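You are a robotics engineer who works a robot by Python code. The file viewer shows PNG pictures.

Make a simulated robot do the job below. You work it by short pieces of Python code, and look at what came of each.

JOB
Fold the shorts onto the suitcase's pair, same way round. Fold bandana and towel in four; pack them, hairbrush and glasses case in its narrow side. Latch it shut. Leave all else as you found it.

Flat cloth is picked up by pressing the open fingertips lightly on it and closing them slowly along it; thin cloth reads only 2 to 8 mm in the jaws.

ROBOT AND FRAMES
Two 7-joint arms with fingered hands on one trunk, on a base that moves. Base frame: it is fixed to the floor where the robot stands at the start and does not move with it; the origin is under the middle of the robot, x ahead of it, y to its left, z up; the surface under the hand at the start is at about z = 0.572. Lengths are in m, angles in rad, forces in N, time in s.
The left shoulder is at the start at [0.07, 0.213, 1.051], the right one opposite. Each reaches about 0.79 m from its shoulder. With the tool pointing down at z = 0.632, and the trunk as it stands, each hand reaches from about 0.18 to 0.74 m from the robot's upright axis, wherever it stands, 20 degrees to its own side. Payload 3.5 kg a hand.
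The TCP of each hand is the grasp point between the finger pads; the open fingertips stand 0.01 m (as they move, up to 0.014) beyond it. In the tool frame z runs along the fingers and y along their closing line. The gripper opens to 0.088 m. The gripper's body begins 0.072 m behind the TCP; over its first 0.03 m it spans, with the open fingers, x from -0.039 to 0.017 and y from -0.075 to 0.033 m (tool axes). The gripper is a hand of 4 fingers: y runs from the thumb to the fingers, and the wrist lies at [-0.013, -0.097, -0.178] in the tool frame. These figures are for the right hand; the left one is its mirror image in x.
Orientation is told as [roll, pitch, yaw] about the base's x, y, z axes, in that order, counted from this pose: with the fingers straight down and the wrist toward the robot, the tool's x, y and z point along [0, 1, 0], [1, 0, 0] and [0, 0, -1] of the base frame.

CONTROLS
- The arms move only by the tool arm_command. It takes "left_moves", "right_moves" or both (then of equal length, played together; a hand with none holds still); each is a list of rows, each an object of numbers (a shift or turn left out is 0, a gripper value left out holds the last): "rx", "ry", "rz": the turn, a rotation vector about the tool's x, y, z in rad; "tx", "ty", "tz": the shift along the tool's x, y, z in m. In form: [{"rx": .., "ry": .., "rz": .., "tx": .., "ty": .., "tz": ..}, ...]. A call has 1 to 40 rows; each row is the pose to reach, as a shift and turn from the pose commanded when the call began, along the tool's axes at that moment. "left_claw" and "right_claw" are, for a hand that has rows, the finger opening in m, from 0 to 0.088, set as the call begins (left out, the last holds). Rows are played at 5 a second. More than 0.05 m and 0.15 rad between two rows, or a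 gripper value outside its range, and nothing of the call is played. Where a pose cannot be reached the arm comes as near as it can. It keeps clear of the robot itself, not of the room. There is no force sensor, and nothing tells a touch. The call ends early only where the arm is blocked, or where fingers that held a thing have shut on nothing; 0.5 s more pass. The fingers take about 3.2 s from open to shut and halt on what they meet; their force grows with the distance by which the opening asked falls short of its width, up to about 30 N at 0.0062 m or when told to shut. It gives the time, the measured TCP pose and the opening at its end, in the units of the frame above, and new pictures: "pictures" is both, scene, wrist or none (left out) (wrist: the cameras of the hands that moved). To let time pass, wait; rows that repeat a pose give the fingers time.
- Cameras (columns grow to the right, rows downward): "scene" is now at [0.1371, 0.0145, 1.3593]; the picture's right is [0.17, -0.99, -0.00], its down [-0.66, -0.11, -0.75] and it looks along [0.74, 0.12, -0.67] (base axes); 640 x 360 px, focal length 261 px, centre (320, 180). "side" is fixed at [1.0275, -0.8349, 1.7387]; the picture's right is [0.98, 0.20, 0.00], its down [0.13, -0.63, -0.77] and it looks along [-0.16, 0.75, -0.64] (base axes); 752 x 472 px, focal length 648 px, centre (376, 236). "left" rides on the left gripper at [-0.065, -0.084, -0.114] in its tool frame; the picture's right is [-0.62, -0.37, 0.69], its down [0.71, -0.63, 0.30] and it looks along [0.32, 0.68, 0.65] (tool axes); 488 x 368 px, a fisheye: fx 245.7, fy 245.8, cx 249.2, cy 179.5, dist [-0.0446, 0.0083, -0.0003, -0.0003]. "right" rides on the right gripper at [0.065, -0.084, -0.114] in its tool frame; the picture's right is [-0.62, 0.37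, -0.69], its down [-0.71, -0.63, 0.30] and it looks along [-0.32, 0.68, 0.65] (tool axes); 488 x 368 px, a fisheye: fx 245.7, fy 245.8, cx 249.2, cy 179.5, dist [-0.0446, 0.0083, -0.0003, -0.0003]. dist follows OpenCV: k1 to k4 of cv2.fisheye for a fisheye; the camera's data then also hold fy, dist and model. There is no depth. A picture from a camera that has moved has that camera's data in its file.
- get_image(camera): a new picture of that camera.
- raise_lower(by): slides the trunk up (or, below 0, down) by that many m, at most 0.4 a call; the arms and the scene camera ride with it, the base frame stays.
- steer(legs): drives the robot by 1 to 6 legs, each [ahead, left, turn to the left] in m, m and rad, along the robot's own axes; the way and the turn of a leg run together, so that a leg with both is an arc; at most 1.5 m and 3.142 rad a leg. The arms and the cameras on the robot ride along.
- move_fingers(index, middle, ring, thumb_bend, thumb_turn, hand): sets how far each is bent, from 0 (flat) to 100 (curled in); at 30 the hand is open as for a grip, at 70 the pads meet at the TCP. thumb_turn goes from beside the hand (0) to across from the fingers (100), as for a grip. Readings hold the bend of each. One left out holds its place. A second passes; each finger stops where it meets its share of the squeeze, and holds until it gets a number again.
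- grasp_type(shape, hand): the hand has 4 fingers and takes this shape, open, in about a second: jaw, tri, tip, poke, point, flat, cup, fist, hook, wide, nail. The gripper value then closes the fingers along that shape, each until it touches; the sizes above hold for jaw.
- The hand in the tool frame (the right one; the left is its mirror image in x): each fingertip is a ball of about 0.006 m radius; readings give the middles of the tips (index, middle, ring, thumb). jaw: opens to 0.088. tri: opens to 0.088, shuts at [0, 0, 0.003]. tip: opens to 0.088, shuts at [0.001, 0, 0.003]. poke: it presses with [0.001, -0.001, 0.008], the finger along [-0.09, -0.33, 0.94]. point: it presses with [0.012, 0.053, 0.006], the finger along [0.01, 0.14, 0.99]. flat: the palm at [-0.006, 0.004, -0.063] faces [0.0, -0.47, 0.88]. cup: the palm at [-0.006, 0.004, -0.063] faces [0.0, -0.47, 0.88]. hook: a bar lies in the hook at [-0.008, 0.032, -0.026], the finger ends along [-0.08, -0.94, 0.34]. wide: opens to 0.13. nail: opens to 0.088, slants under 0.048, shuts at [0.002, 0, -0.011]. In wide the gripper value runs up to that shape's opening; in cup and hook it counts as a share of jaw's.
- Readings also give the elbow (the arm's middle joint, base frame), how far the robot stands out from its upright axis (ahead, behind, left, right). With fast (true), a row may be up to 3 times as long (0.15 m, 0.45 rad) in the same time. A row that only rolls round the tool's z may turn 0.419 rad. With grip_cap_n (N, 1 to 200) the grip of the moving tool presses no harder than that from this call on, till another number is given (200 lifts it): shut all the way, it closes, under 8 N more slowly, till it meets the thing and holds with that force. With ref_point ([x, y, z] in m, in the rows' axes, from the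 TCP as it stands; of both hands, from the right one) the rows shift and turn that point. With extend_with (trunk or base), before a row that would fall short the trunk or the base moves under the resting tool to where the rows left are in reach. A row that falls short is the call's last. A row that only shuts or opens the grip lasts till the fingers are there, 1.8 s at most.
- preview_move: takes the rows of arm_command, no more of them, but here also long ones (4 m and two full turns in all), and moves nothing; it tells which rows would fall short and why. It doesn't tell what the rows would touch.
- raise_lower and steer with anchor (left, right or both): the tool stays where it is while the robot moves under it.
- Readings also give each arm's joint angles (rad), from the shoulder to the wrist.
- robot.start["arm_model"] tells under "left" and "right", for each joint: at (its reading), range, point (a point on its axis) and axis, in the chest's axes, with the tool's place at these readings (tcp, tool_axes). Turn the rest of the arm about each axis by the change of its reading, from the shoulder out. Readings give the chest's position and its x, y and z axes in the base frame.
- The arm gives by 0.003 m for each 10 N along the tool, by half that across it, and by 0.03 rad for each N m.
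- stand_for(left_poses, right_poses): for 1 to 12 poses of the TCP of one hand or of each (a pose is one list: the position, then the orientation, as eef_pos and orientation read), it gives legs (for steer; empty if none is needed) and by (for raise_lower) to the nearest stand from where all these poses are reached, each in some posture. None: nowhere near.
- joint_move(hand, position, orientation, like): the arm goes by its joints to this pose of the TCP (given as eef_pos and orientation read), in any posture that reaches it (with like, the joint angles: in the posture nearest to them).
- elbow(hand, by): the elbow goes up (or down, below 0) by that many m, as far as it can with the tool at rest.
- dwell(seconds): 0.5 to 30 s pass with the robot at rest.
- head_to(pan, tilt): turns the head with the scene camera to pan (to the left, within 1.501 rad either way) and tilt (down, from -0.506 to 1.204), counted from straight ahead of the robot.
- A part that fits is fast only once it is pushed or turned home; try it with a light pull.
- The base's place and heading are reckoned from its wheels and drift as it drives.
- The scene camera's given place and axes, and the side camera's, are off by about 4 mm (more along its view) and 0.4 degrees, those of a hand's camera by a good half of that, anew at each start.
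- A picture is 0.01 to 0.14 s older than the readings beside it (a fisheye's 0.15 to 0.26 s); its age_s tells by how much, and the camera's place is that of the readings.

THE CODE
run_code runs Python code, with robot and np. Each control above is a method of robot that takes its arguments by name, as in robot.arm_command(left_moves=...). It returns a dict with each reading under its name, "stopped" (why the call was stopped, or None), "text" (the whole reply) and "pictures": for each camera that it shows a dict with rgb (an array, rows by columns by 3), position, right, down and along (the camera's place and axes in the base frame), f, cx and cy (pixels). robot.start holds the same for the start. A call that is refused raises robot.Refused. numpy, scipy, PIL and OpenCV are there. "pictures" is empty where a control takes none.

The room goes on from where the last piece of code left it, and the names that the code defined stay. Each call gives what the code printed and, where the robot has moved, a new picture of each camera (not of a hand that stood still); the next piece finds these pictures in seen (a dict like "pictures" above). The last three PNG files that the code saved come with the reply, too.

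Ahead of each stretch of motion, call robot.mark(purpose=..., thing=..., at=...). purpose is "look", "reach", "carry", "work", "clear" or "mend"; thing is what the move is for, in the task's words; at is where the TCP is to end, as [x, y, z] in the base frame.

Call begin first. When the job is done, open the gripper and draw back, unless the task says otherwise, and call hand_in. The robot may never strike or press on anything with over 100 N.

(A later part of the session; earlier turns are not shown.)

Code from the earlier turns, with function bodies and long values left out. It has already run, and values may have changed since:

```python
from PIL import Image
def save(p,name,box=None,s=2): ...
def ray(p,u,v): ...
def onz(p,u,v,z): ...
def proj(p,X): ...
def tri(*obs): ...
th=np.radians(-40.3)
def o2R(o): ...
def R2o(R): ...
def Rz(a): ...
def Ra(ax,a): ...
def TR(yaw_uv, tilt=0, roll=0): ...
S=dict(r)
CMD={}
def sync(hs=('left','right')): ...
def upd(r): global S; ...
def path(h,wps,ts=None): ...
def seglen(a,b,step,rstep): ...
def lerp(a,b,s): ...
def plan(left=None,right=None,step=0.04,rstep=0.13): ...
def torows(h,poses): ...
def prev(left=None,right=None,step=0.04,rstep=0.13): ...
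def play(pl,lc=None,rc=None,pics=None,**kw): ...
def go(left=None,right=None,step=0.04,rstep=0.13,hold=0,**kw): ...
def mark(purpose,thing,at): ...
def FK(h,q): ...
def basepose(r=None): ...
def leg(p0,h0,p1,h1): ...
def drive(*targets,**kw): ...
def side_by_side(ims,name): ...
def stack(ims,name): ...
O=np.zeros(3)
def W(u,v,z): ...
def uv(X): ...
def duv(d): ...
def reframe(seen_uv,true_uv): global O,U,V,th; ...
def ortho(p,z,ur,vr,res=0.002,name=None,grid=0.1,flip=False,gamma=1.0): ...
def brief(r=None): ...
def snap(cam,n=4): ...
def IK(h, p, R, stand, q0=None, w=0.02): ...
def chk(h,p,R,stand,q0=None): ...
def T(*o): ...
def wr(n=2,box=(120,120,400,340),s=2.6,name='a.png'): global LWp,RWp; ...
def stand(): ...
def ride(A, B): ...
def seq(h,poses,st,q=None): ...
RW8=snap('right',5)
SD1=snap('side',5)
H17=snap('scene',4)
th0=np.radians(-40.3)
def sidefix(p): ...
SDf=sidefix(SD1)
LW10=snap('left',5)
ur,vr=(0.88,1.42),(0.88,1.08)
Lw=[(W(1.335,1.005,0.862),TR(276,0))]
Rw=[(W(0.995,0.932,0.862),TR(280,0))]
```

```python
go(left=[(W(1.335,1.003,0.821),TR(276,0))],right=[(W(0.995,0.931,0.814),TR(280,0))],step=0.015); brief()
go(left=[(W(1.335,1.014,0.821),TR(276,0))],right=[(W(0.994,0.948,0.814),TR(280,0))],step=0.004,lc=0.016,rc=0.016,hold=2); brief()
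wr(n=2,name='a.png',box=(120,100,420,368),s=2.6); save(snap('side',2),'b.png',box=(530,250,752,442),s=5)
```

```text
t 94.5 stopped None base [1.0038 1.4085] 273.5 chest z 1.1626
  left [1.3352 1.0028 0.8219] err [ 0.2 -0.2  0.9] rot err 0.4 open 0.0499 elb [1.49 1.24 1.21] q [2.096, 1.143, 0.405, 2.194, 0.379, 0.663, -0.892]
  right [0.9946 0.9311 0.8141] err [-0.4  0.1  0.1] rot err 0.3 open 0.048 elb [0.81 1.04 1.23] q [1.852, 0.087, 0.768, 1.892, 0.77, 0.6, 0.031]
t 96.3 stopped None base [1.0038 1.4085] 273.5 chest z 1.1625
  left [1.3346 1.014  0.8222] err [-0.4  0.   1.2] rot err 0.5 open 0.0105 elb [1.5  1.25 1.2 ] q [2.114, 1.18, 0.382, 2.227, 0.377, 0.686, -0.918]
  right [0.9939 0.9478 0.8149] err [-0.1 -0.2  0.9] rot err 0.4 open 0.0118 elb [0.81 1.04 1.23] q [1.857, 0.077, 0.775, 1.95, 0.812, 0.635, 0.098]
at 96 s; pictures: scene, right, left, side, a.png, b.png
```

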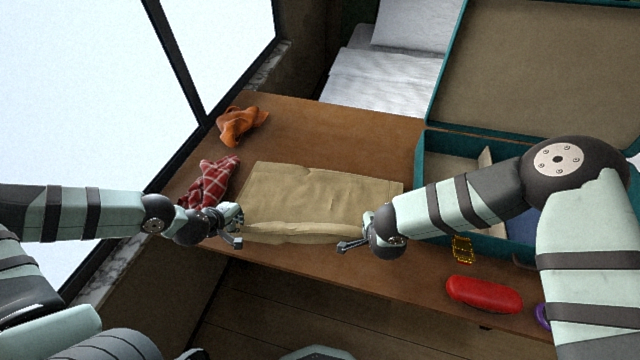

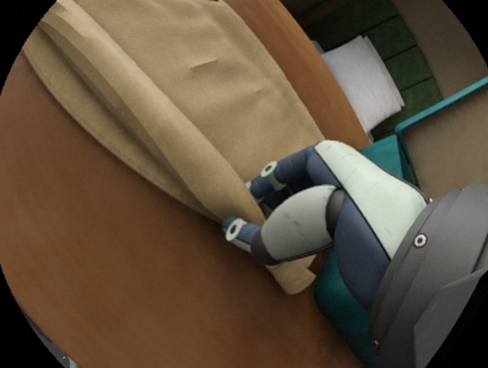

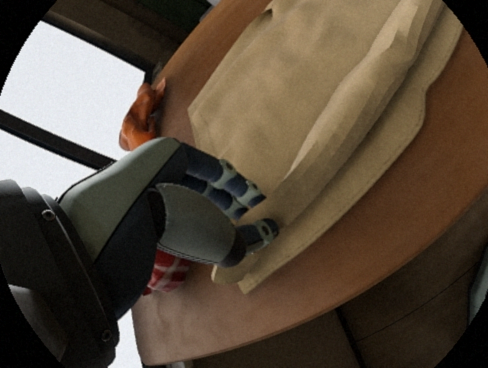

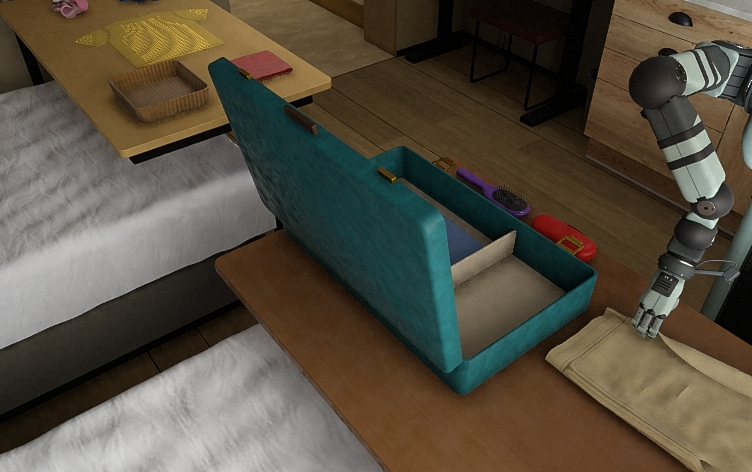

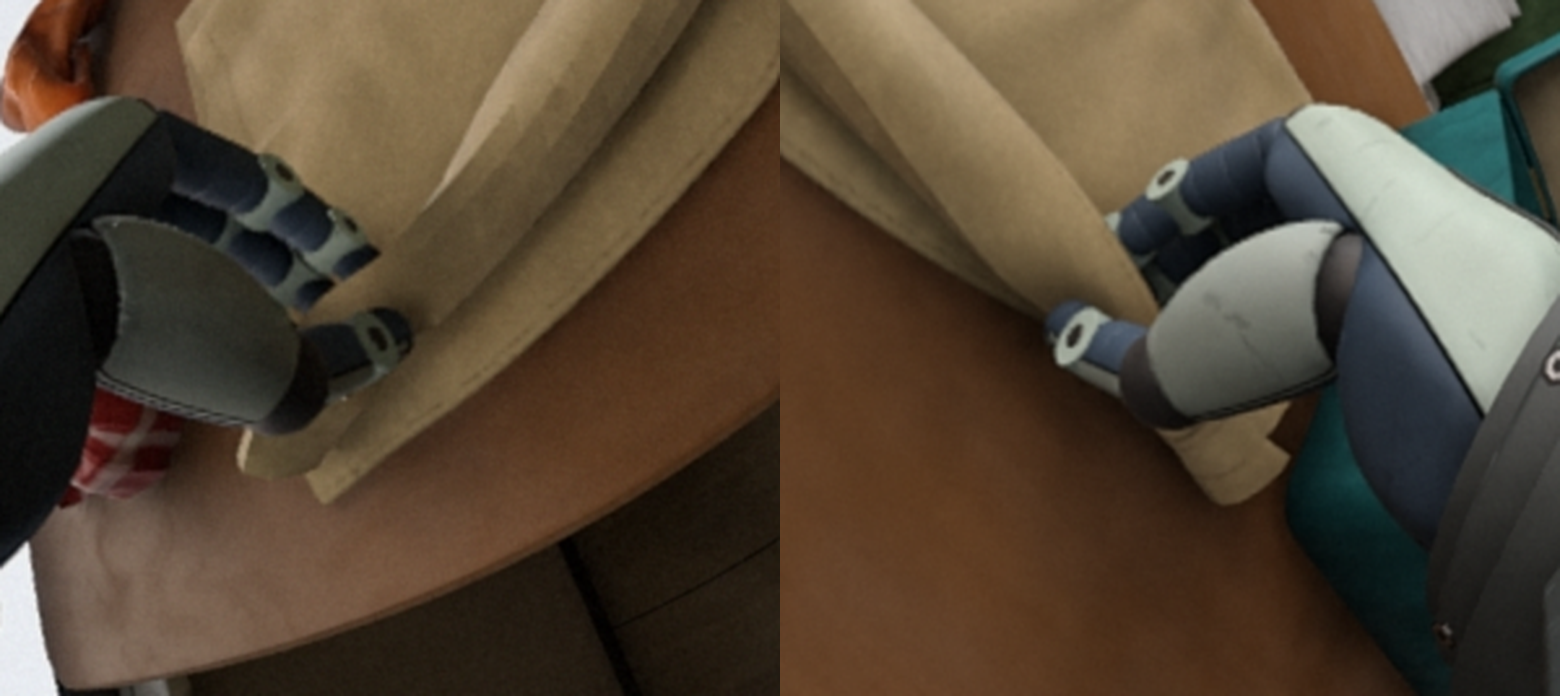

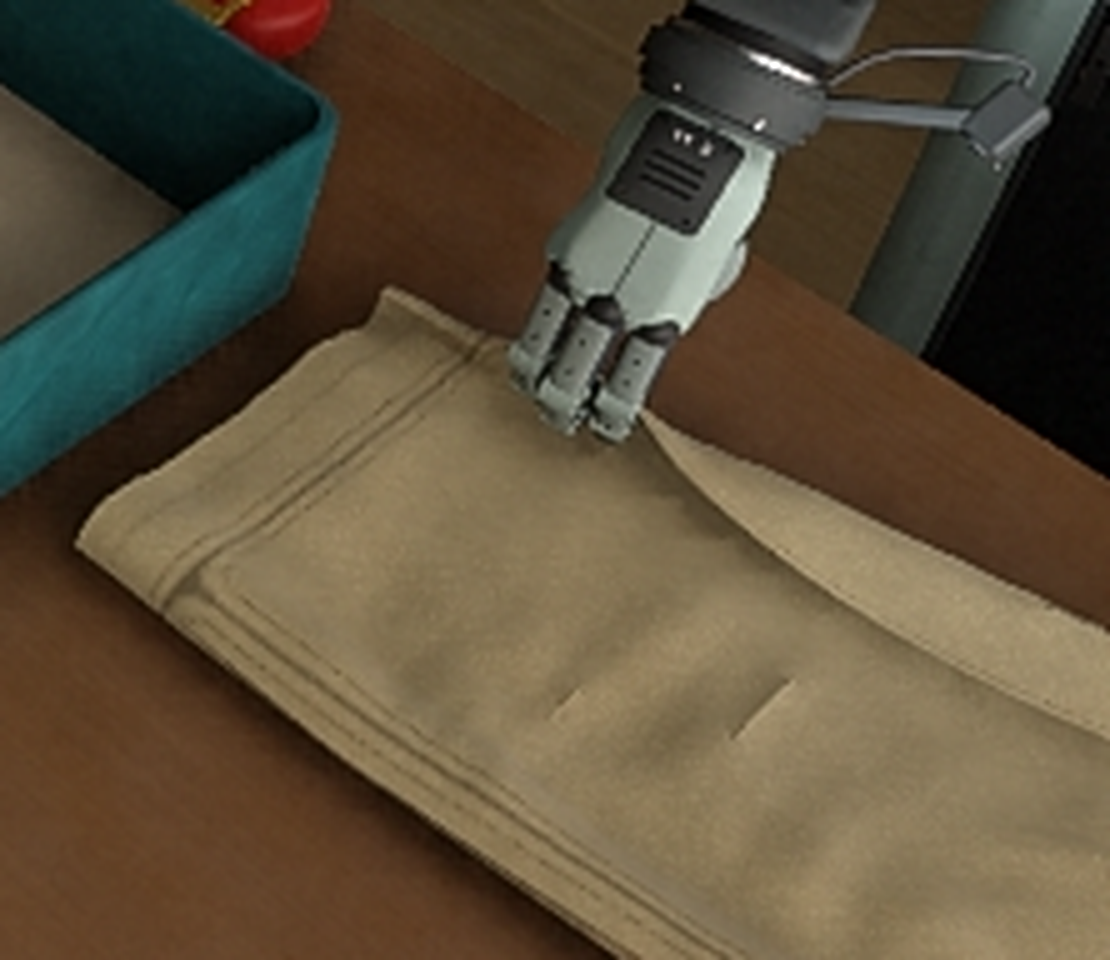

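```python
go(left=[(W(1.335,1.020,0.831),TR(276,0))],right=[(W(0.994,0.955,0.829),TR(280,0))],step=0.006)
go(left=[CMD['left']],right=[CMD['right']],lc=0.0,rc=0.0); brief()
wr(n=2,name='a.png',box=(120,100,420,368),s=2.6); save(snap('side',2),'b.png',box=(530,250,752,442),s=5)
```

```text
t 98.7 stopped None base [1.0038 1.4085] 273.5 chest z 1.1621
  left [1.3342 1.0195 0.8323] err [-0.8 -0.5  1.3] rot err 0.5 open 0.0037 elb [1.5  1.26 1.2 ] q [2.18, 1.215, 0.367, 2.267, 0.436, 0.686, -0.904]
  right [0.994  0.955  0.8296] err [0.  0.  0.6] rot err 0.3 open 0.0 elb [0.81 1.04 1.24] q [1.888, 0.089, 0.813, 2.0, 0.867, 0.625, 0.138]
at 100 s; pictures: scene, right, left, side, a.png, b.png
```

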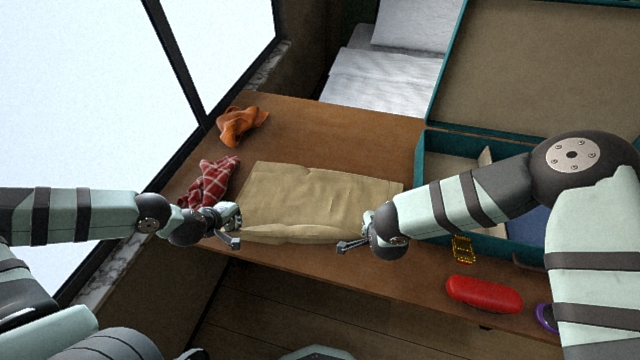

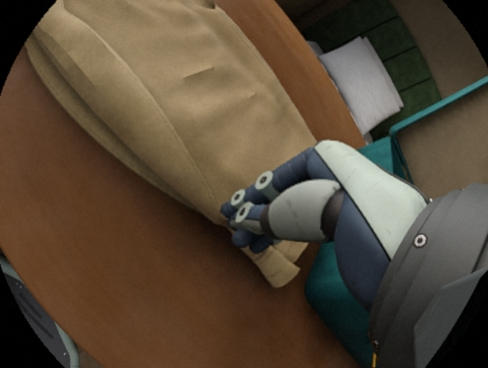

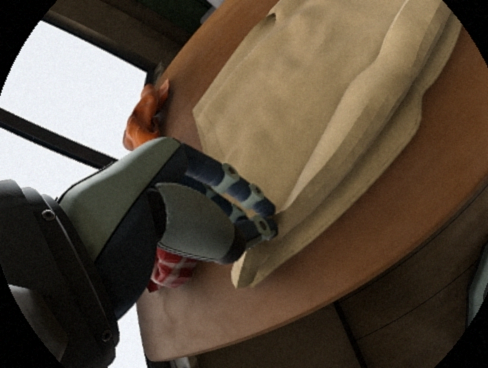

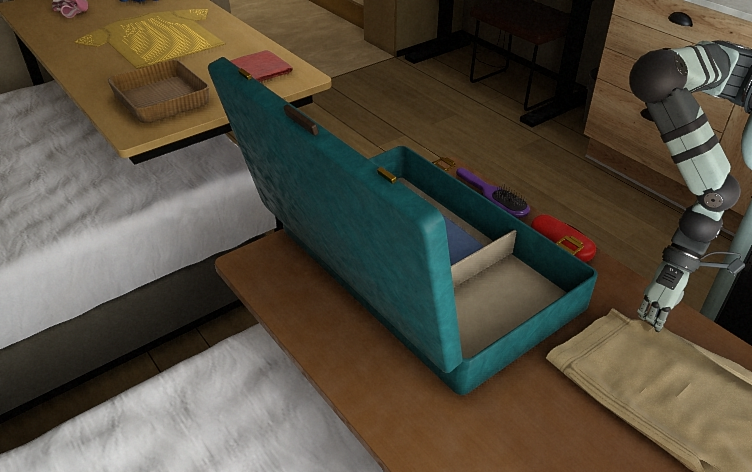

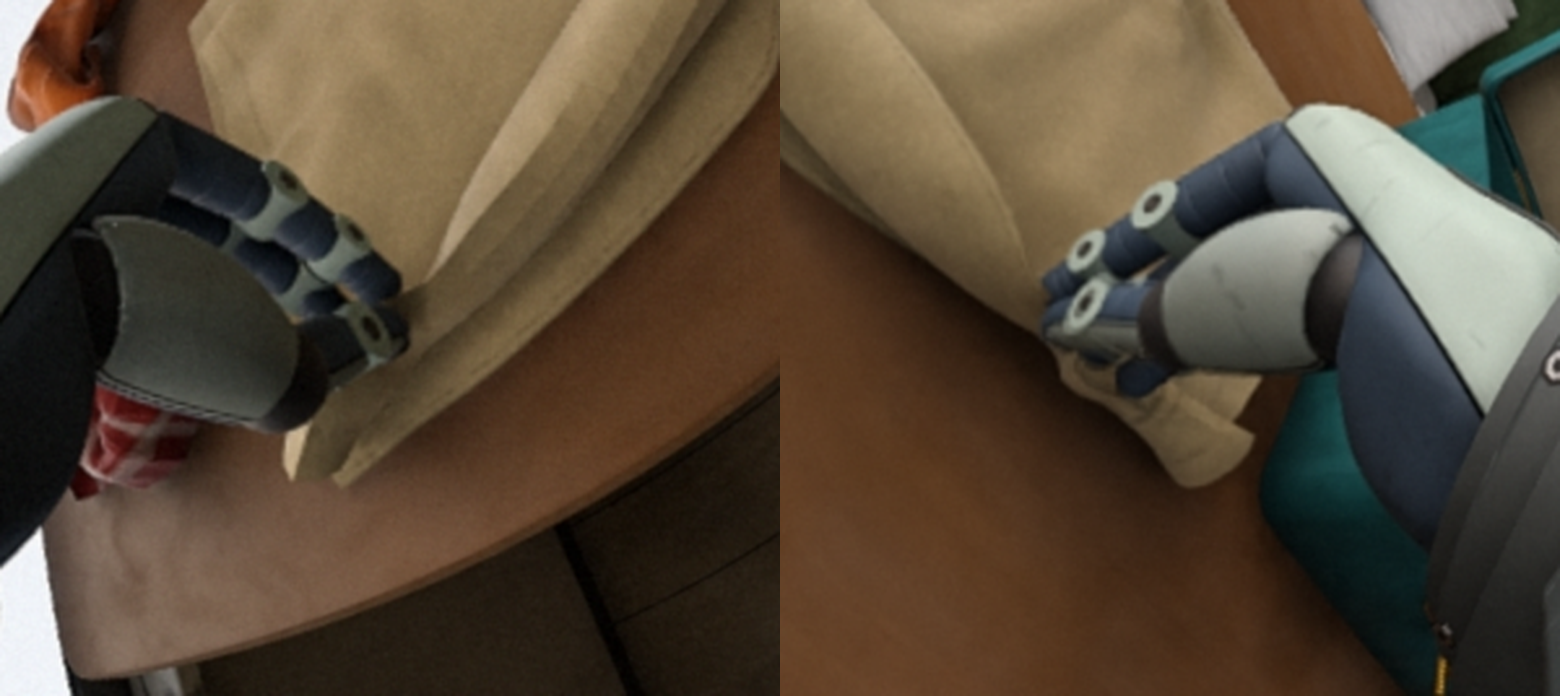

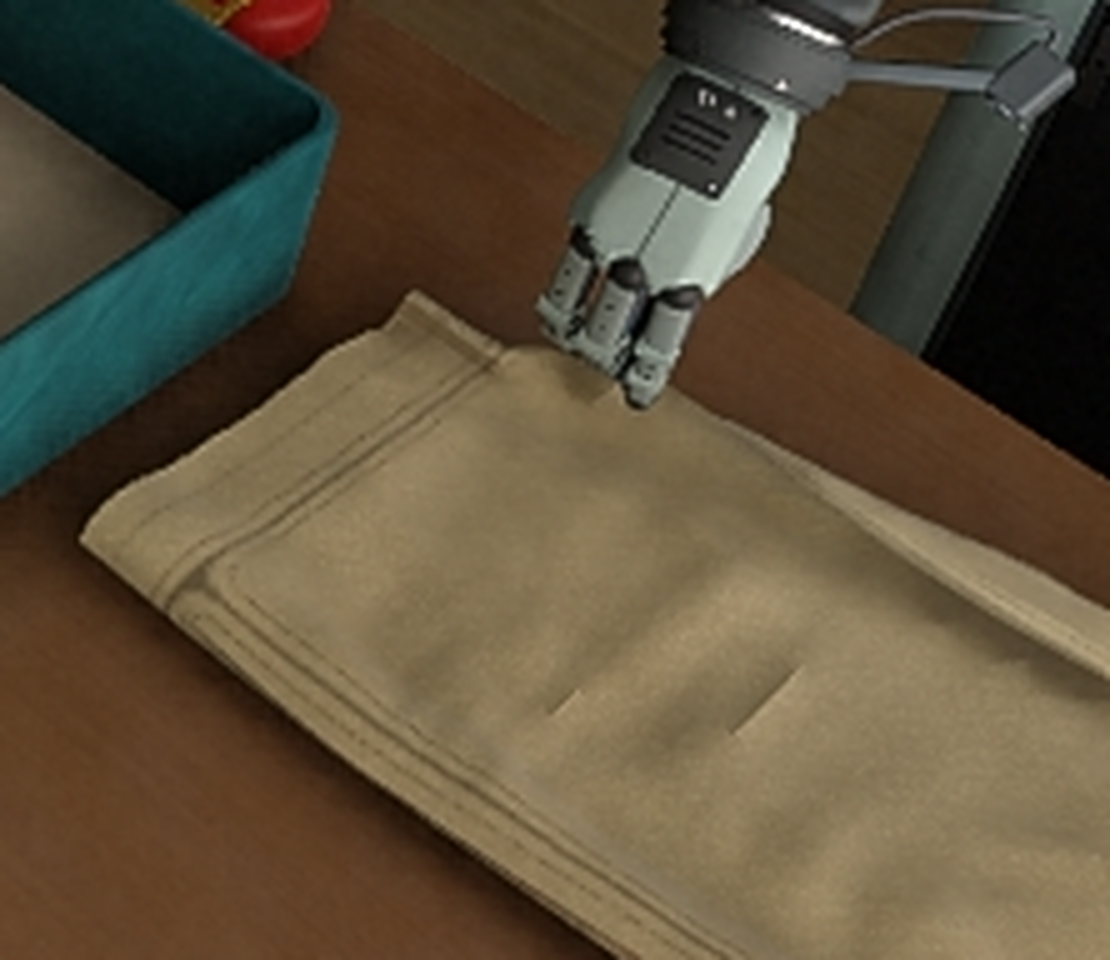

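```python
print(S['left_fingertips'],S['right_fingertips'])
go(left=[(W(1.335,1.012,0.875),TR(276,3))],right=[(W(0.994,0.95,0.868),TR(280,3))],step=0.012); brief()
wr(n=2,name='a.png',box=(60,40,460,368),s=1.9); save(snap('side',2),'b.png',box=(530,250,752,442),s=5)
```

```text
[[-0.0043, 0.0082, 0.0031], [0.0093, 0.0064, 0.0017], [0.0238, 0.0035, 0.0007], [-0.0011, -0.0051, 0.0008]] [[0.0052, 0.005, 0.0036], [-0.0095, 0.0025, 0.0041], [-0.023, 0.0006, -0.0002], [0.0, -0.0058, 0.0041]]
t 101.8 stopped None base [1.0038 1.4085] 273.5 chest z 1.1621
  left [1.3345 1.0121 0.8764] err [-0.5  0.1  1.4] rot err 0.3 open 0.0 elb [1.5  1.28 1.22] q [2.377, 1.264, 0.358, 2.339, 0.606, 0.663, -0.826]
  right [0.9944 0.9512 0.8693] err [0.4 1.2 1.3] rot err 0.1 open 0.0 elb [0.81 1.05 1.27] q [1.993, 0.098, 0.853, 2.077, 0.93, 0.609, 0.204]
at 102 s; pictures: scene, right, left, side, a.png, b.png
```

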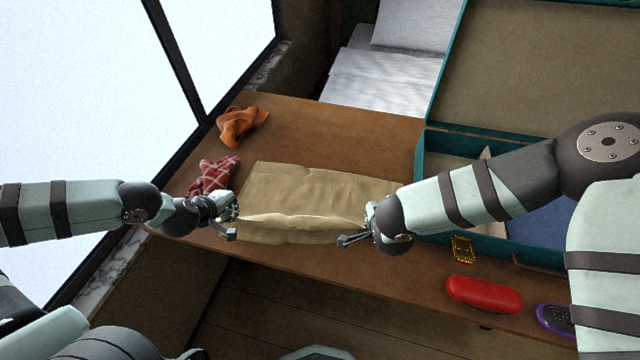

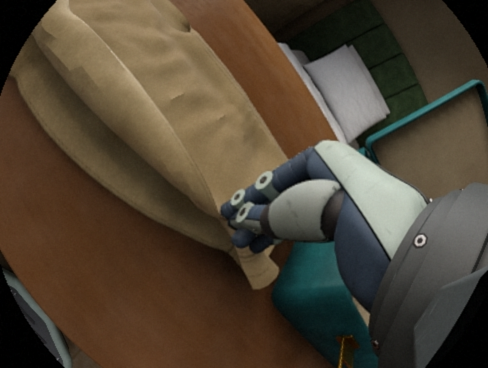

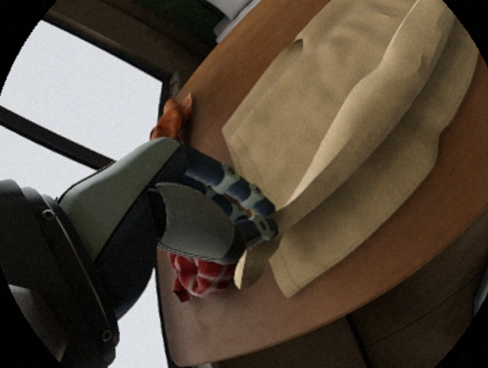

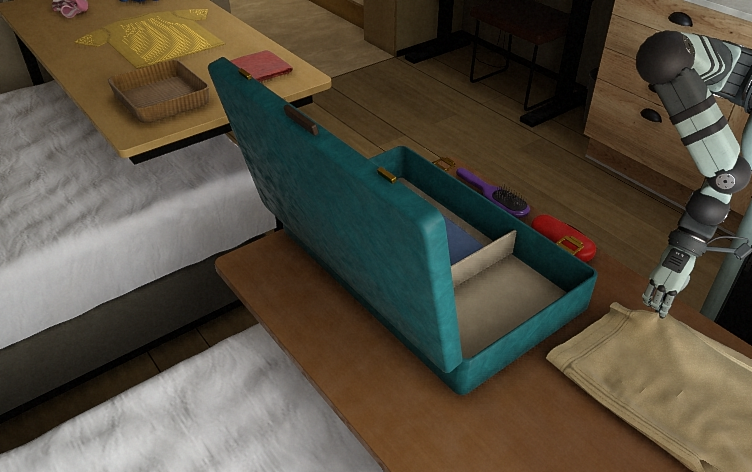

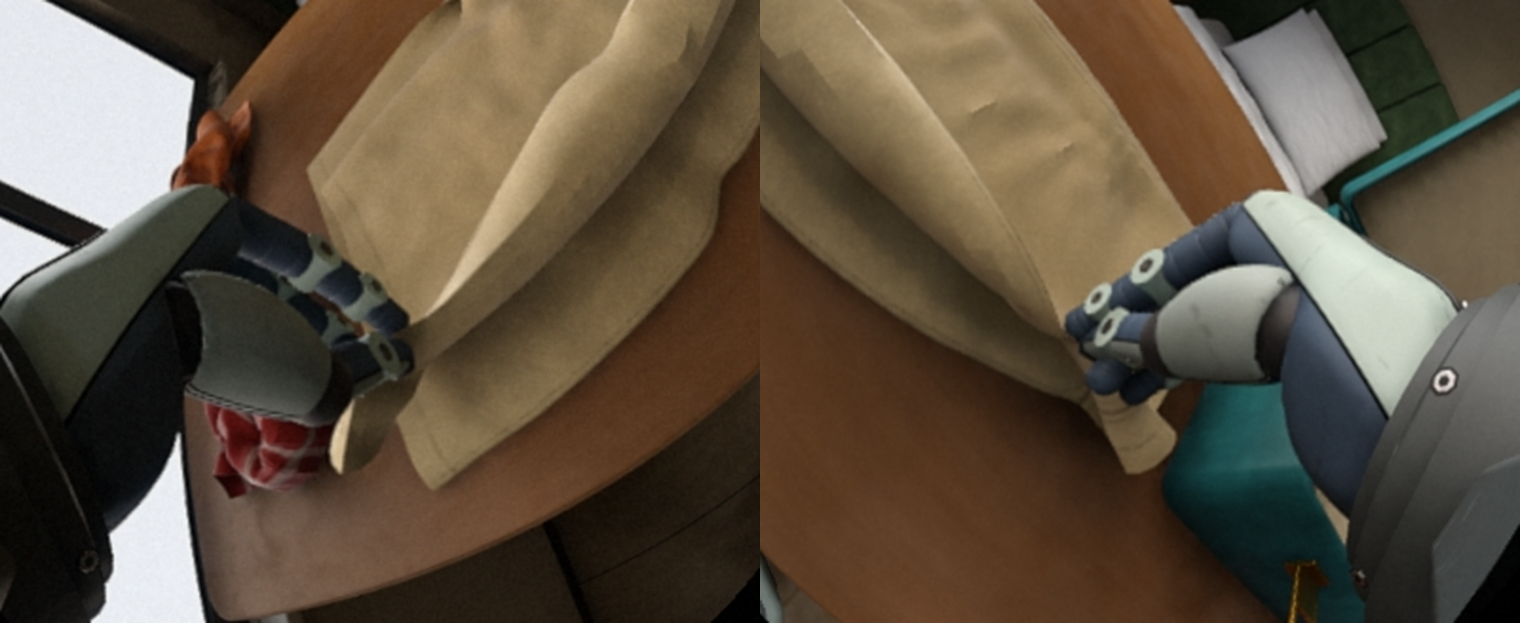

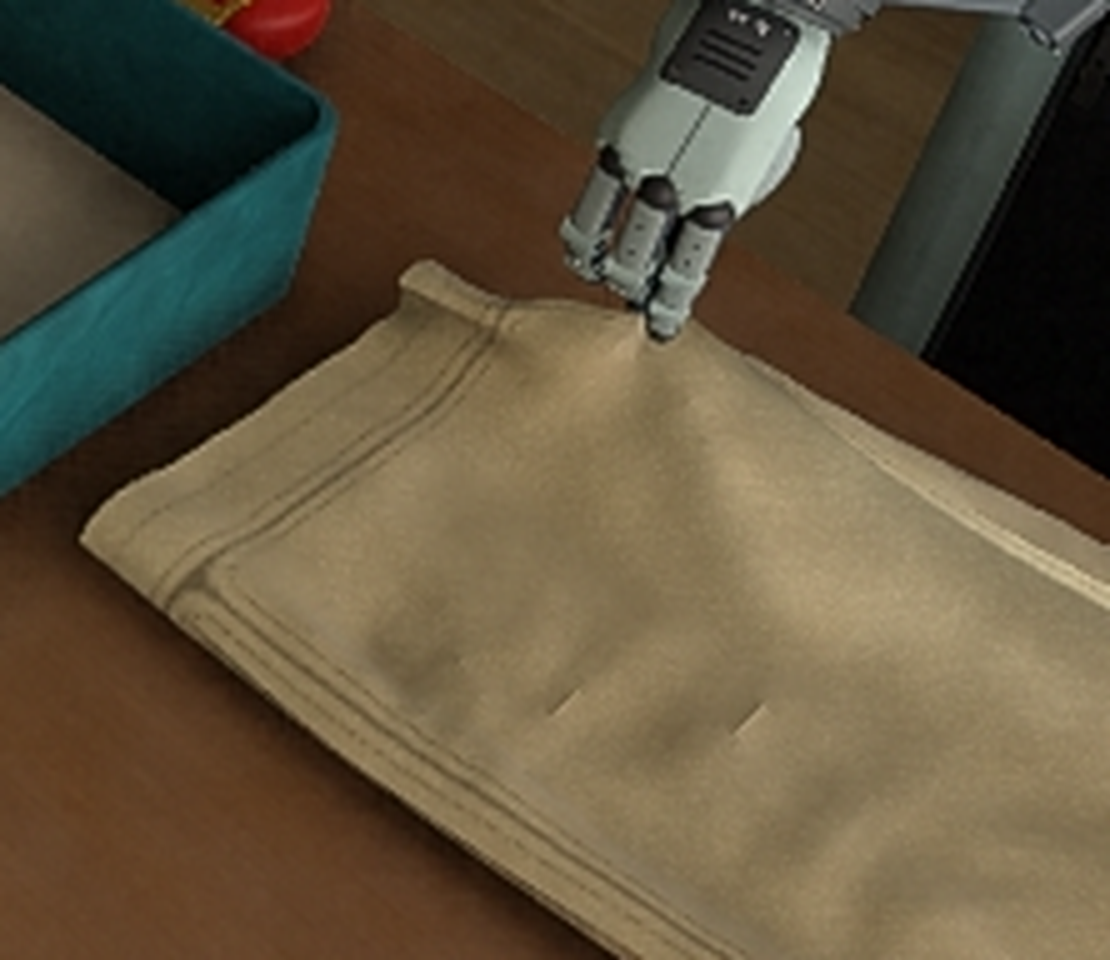

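```python
Lw=[(W(1.335,0.97,0.96),TR(276,8)),(W(1.335,0.87,1.045),TR(275,14)),(W(1.335,0.75,1.075),TR(274,16))]
Rw=[(W(0.994,0.915,0.925),TR(280,8)),(W(0.994,0.83,0.99),TR(279,14)),(W(0.994,0.73,1.012),TR(278,16))]
go(left=Lw,right=Rw,step=0.03); brief()
for i in range(2): snap('scene',2)
H18=snap('scene',2); wr(n=1,name='a.png',box=(0,0,488,368),s=1.6); save(snap('side',2),'b.png',box=(500,220,752,472),s=4); save(H18,'c.png',box=(160,60,480,270),s=4)
```

```text
t 105.4 stopped None base [1.0038 1.4085] 273.5 chest z 1.1622
  left [1.336  0.7512 1.0773] err [1.  1.2 2.3] rot err 0.6 open 0.0 elb [1.4  1.17 1.31] q [2.295, 0.661, 0.693, 1.447, 0.559, 0.065, -0.726]
  right [0.9939 0.731  1.0132] err [-0.1  1.   1.2] rot err 0.4 open 0.0 elb [0.79 1.06 1.29] q [2.089, 0.141, 0.836, 1.377, 0.661, 0.243, -0.36]
at 108 s; pictures: scene, right, left, side, a.png, b.png, c.png
```

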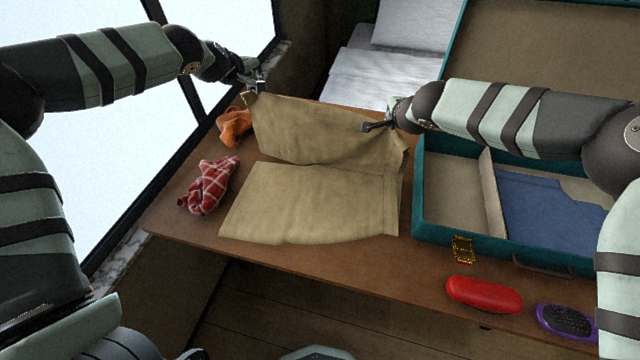

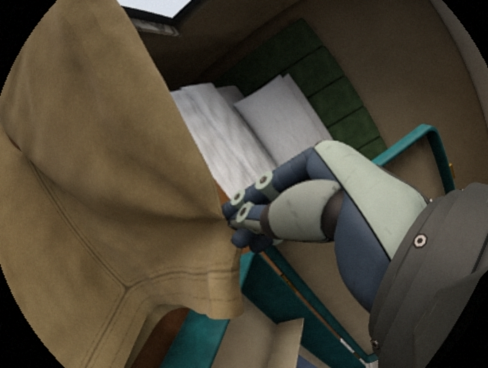

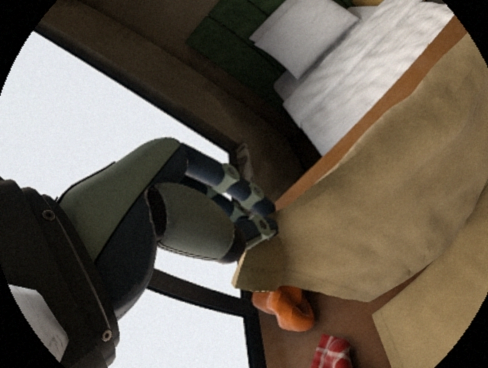

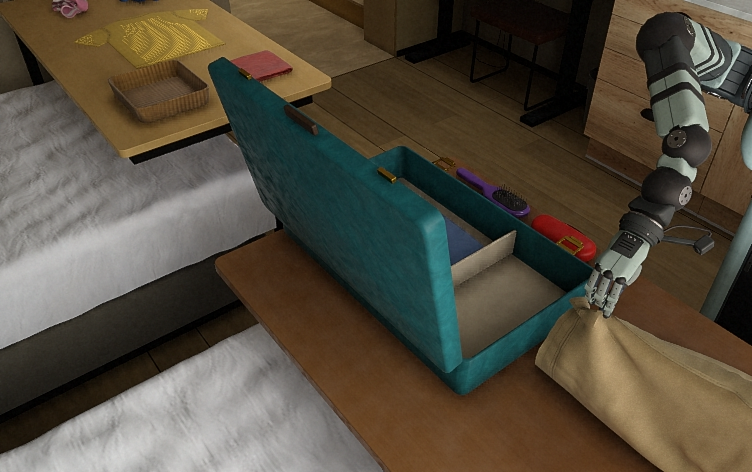

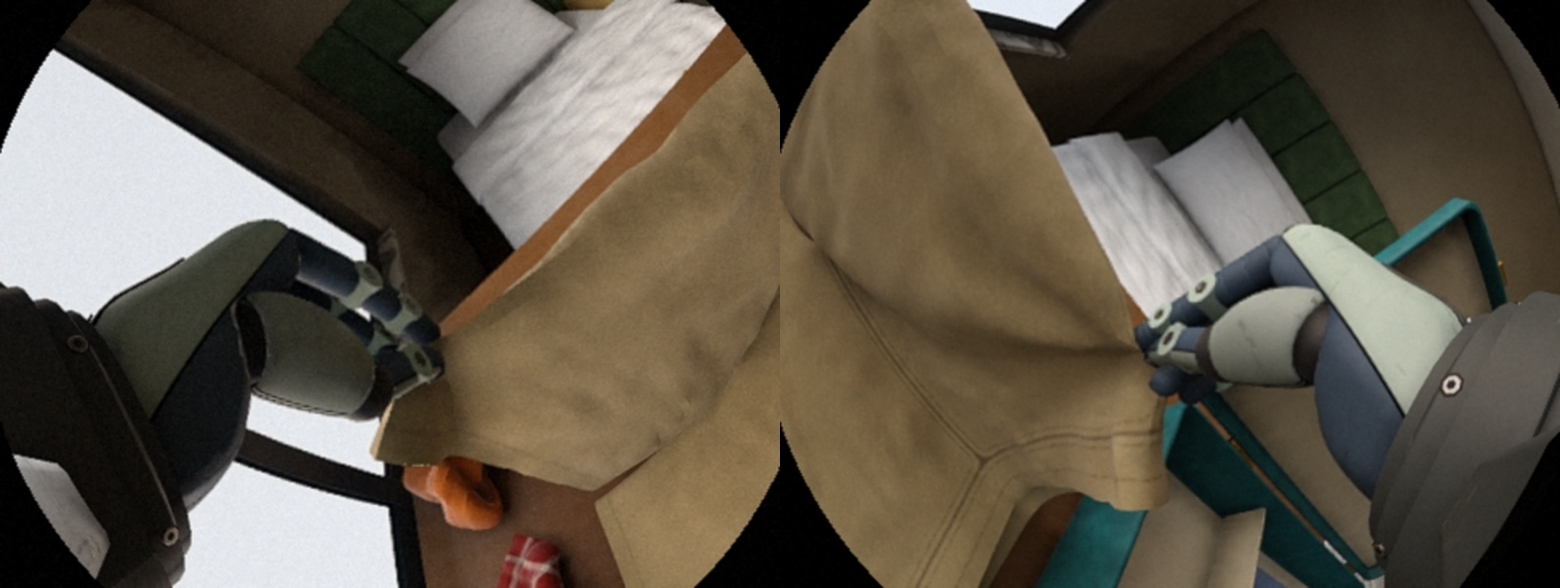

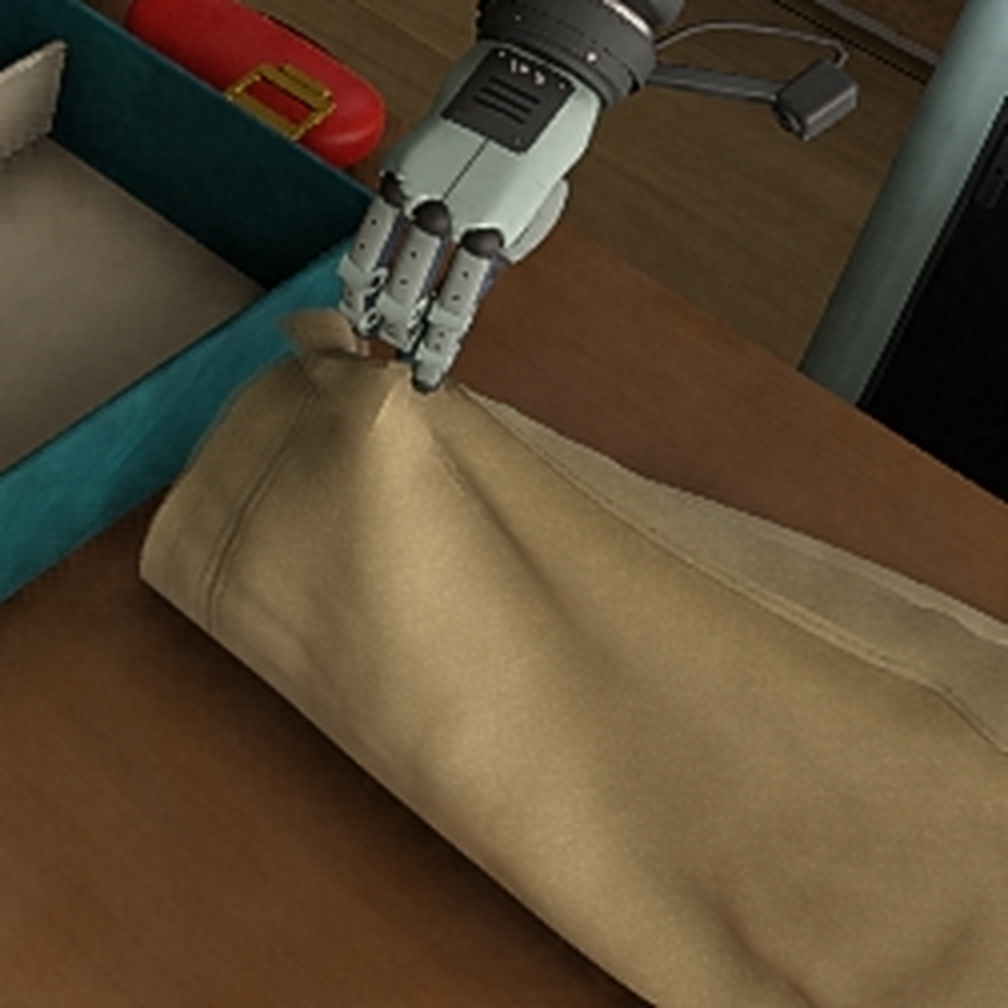

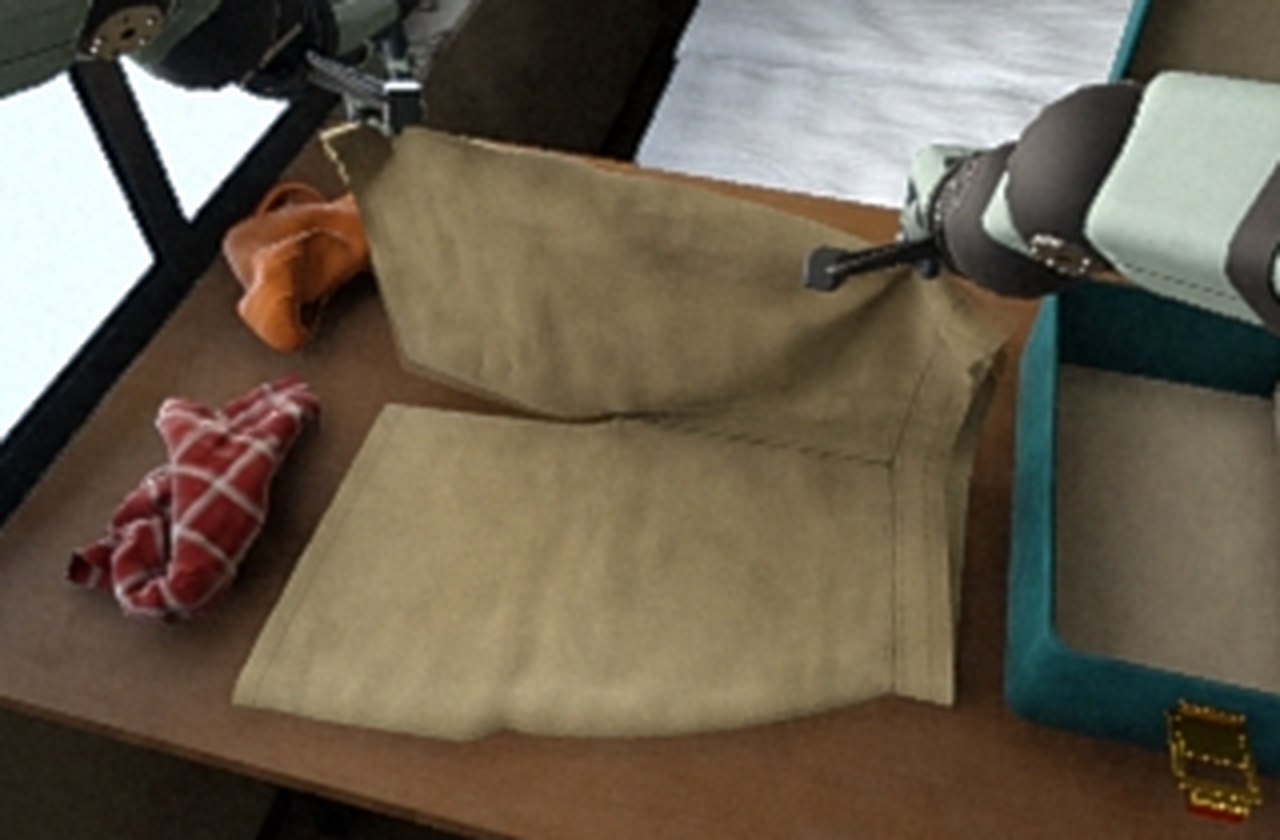

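```python
c,e=T((H18,160+405/4,60+364/4),(LWp,592/1.6,490/1.6)); print(c,e,np.linalg.norm(c-uv(S['left_eef_pos'])))
c,e=T((H18,160+890/4,60+462/4),(RWp,(982-781)/1.6,461/1.6)); print('seam top',c,e)
ortho(H18,0.803,(0.85,1.45),(0.68,1.1),0.0006,'a.png',grid=0.02)
```

```text
[1.3685 0.7602 0.8531] [0.0043 0.0043] 0.22668961190628176
seam top [0.975  0.7259 0.8119] [0.0027 0.0027]
at 108 s; pictures: a.png
```

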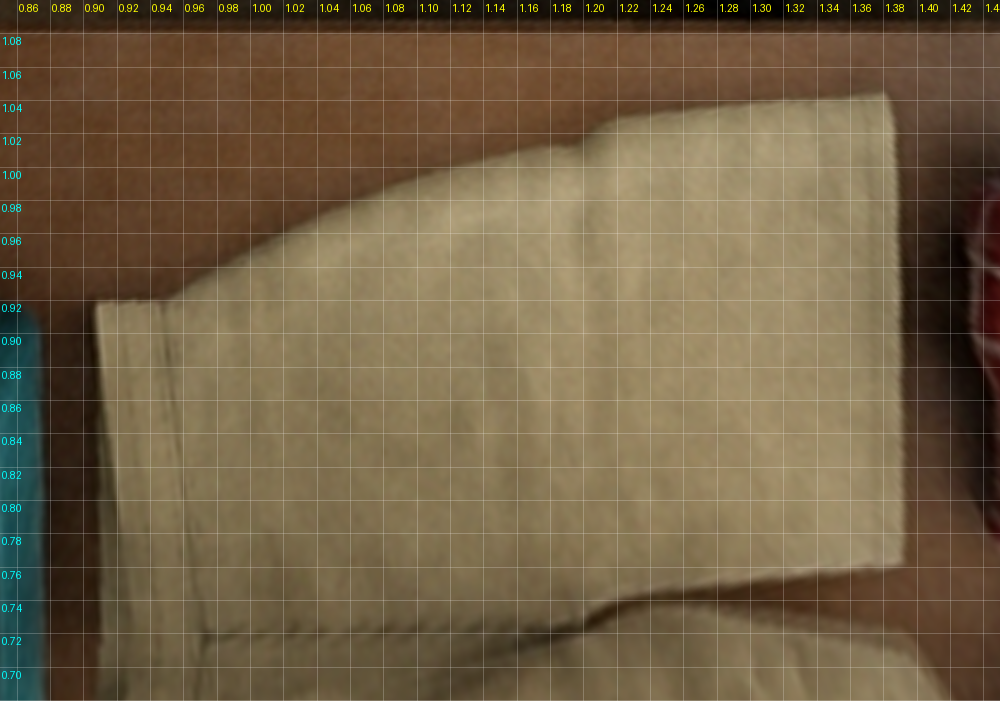

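```python
H18=snap('scene',2); LW12=snap('left',2)
side_by_side([Image.fromarray(H18['rgb']).crop((230,80,330,180)).resize((700,700),Image.LANCZOS),Image.fromarray(LW12['rgb']).crop((300,240,420,360)).resize((720,720),Image.LANCZOS)],'a.png')
```

```text
at 110 s; pictures: a.png
```

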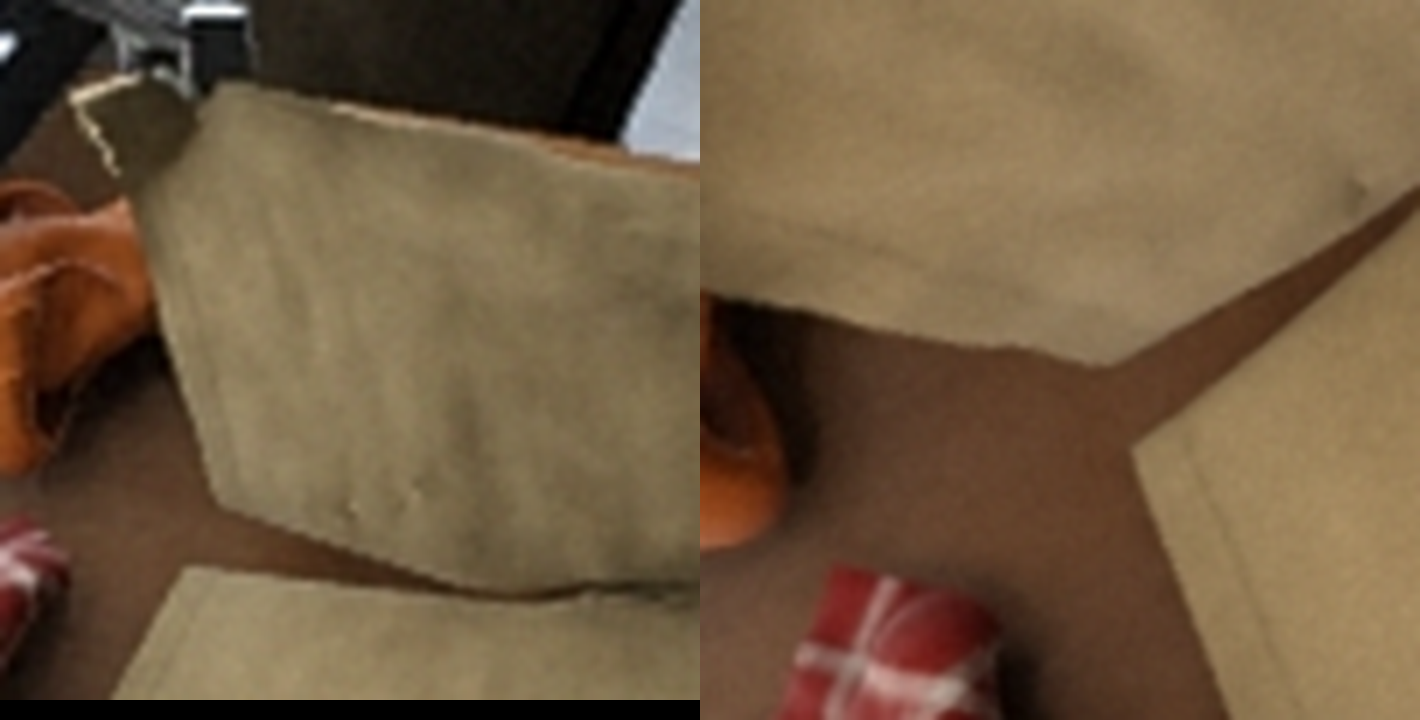

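```python
c,e=T((H18,230+219/7,80+505/7),(LW12,300+(1108-700)/6,240+369/6)); print(c,e,np.linalg.norm(c-uv(S['left_eef_pos'])))
c2,e=T((H18,230+185/7,80+566/7),(LW12,300+(1133-700)/6,240+449/6)); print(c2,e)
```

```text
[1.3779 0.745  0.83  ] [0.0031 0.0031] 0.25091669382807535
[1.3933 0.7592 0.7975] [0.0008 0.0008]
at 110 s; pictures: none, as the robot has not moved
```

```python
Lw=[(W(1.335,0.715,1.05),TR(274,16)),(W(1.335,0.74,1.038),TR(274,18)),(W(1.335,0.80,1.027),TR(275,22)),(W(1.335,0.885,0.988),TR(277,27)),(W(1.335,0.945,0.925),TR(279,32)),(W(1.335,0.978,0.87),TR(280,35)),(W(1.335,0.992,0.832),TR(280,38))]
Rw=[(W(0.994,0.735,1.005),TR(278,16)),(W(0.994,0.755,1.0),TR(278,18)),(W(0.994,0.80,0.985),TR(278,22)),(W(0.994,0.855,0.945),TR(278,27)),(W(0.994,0.888,0.895),TR(278,32)),(W(0.994,0.903,0.86),TR(278,35)),(W(0.994,0.91,0.835),TR(278,38))]
prev(left=Lw,right=Rw,step=0.025)
```

```text
every row is in reach
left fingertips at the last pose, as now bent (base frame): [[1.587, -0.175, 0.835], [1.603, -0.181, 0.833], [1.616, -0.183, 0.833], [1.597, -0.168, 0.83]]
right fingertips at the last pose, as now bent (base frame): [[1.296, -0.002, 0.836], [1.292, 0.018, 0.833], [1.276, 0.021, 0.835], [1.291, 0.004, 0.838]]
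at 110 s; pictures: scene, side
```

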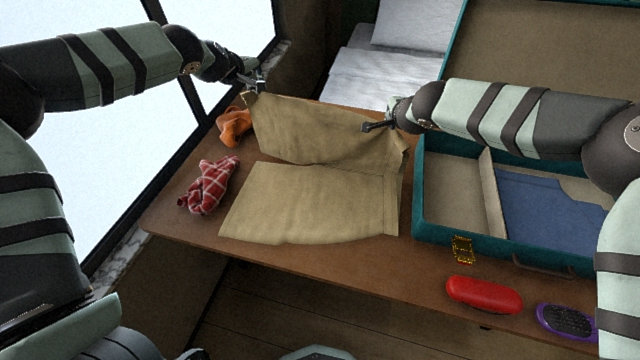

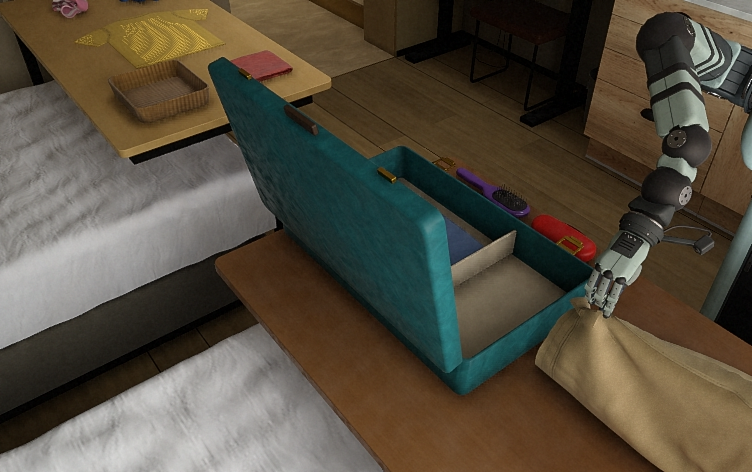

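```python
go(left=Lw,right=Rw,step=0.025); brief()
H19=snap('scene',2); ortho(H19,0.812,(0.8,1.6),(0.6,1.12),0.0007,'a.png',grid=0.05); wr(name='b.png',box=(0,0,488,368),s=1.6); save(snap('side',2),'c.png',box=(500,220,752,472),s=4)
```

```text
t 115.4 stopped None base [1.0038 1.4085] 273.5 chest z 1.1615
  left [1.3347 0.9917 0.8333] err [-0.3 -0.3  1.3] rot err 0.6 open 0.0 elb [1.48 1.27 1.06] q [0.902, 1.141, 0.932, 2.136, -1.48, 0.66, -2.381]
  right [0.9939 0.9106 0.8359] err [-0.1  0.6  0.9] rot err 0.4 open 0.0 elb [0.77 1.04 1.11] q [1.464, 0.209, 0.942, 1.925, 0.963, 1.618, -0.014]
at 116 s; pictures: scene, right, left, side, a.png, b.png, c.png
```

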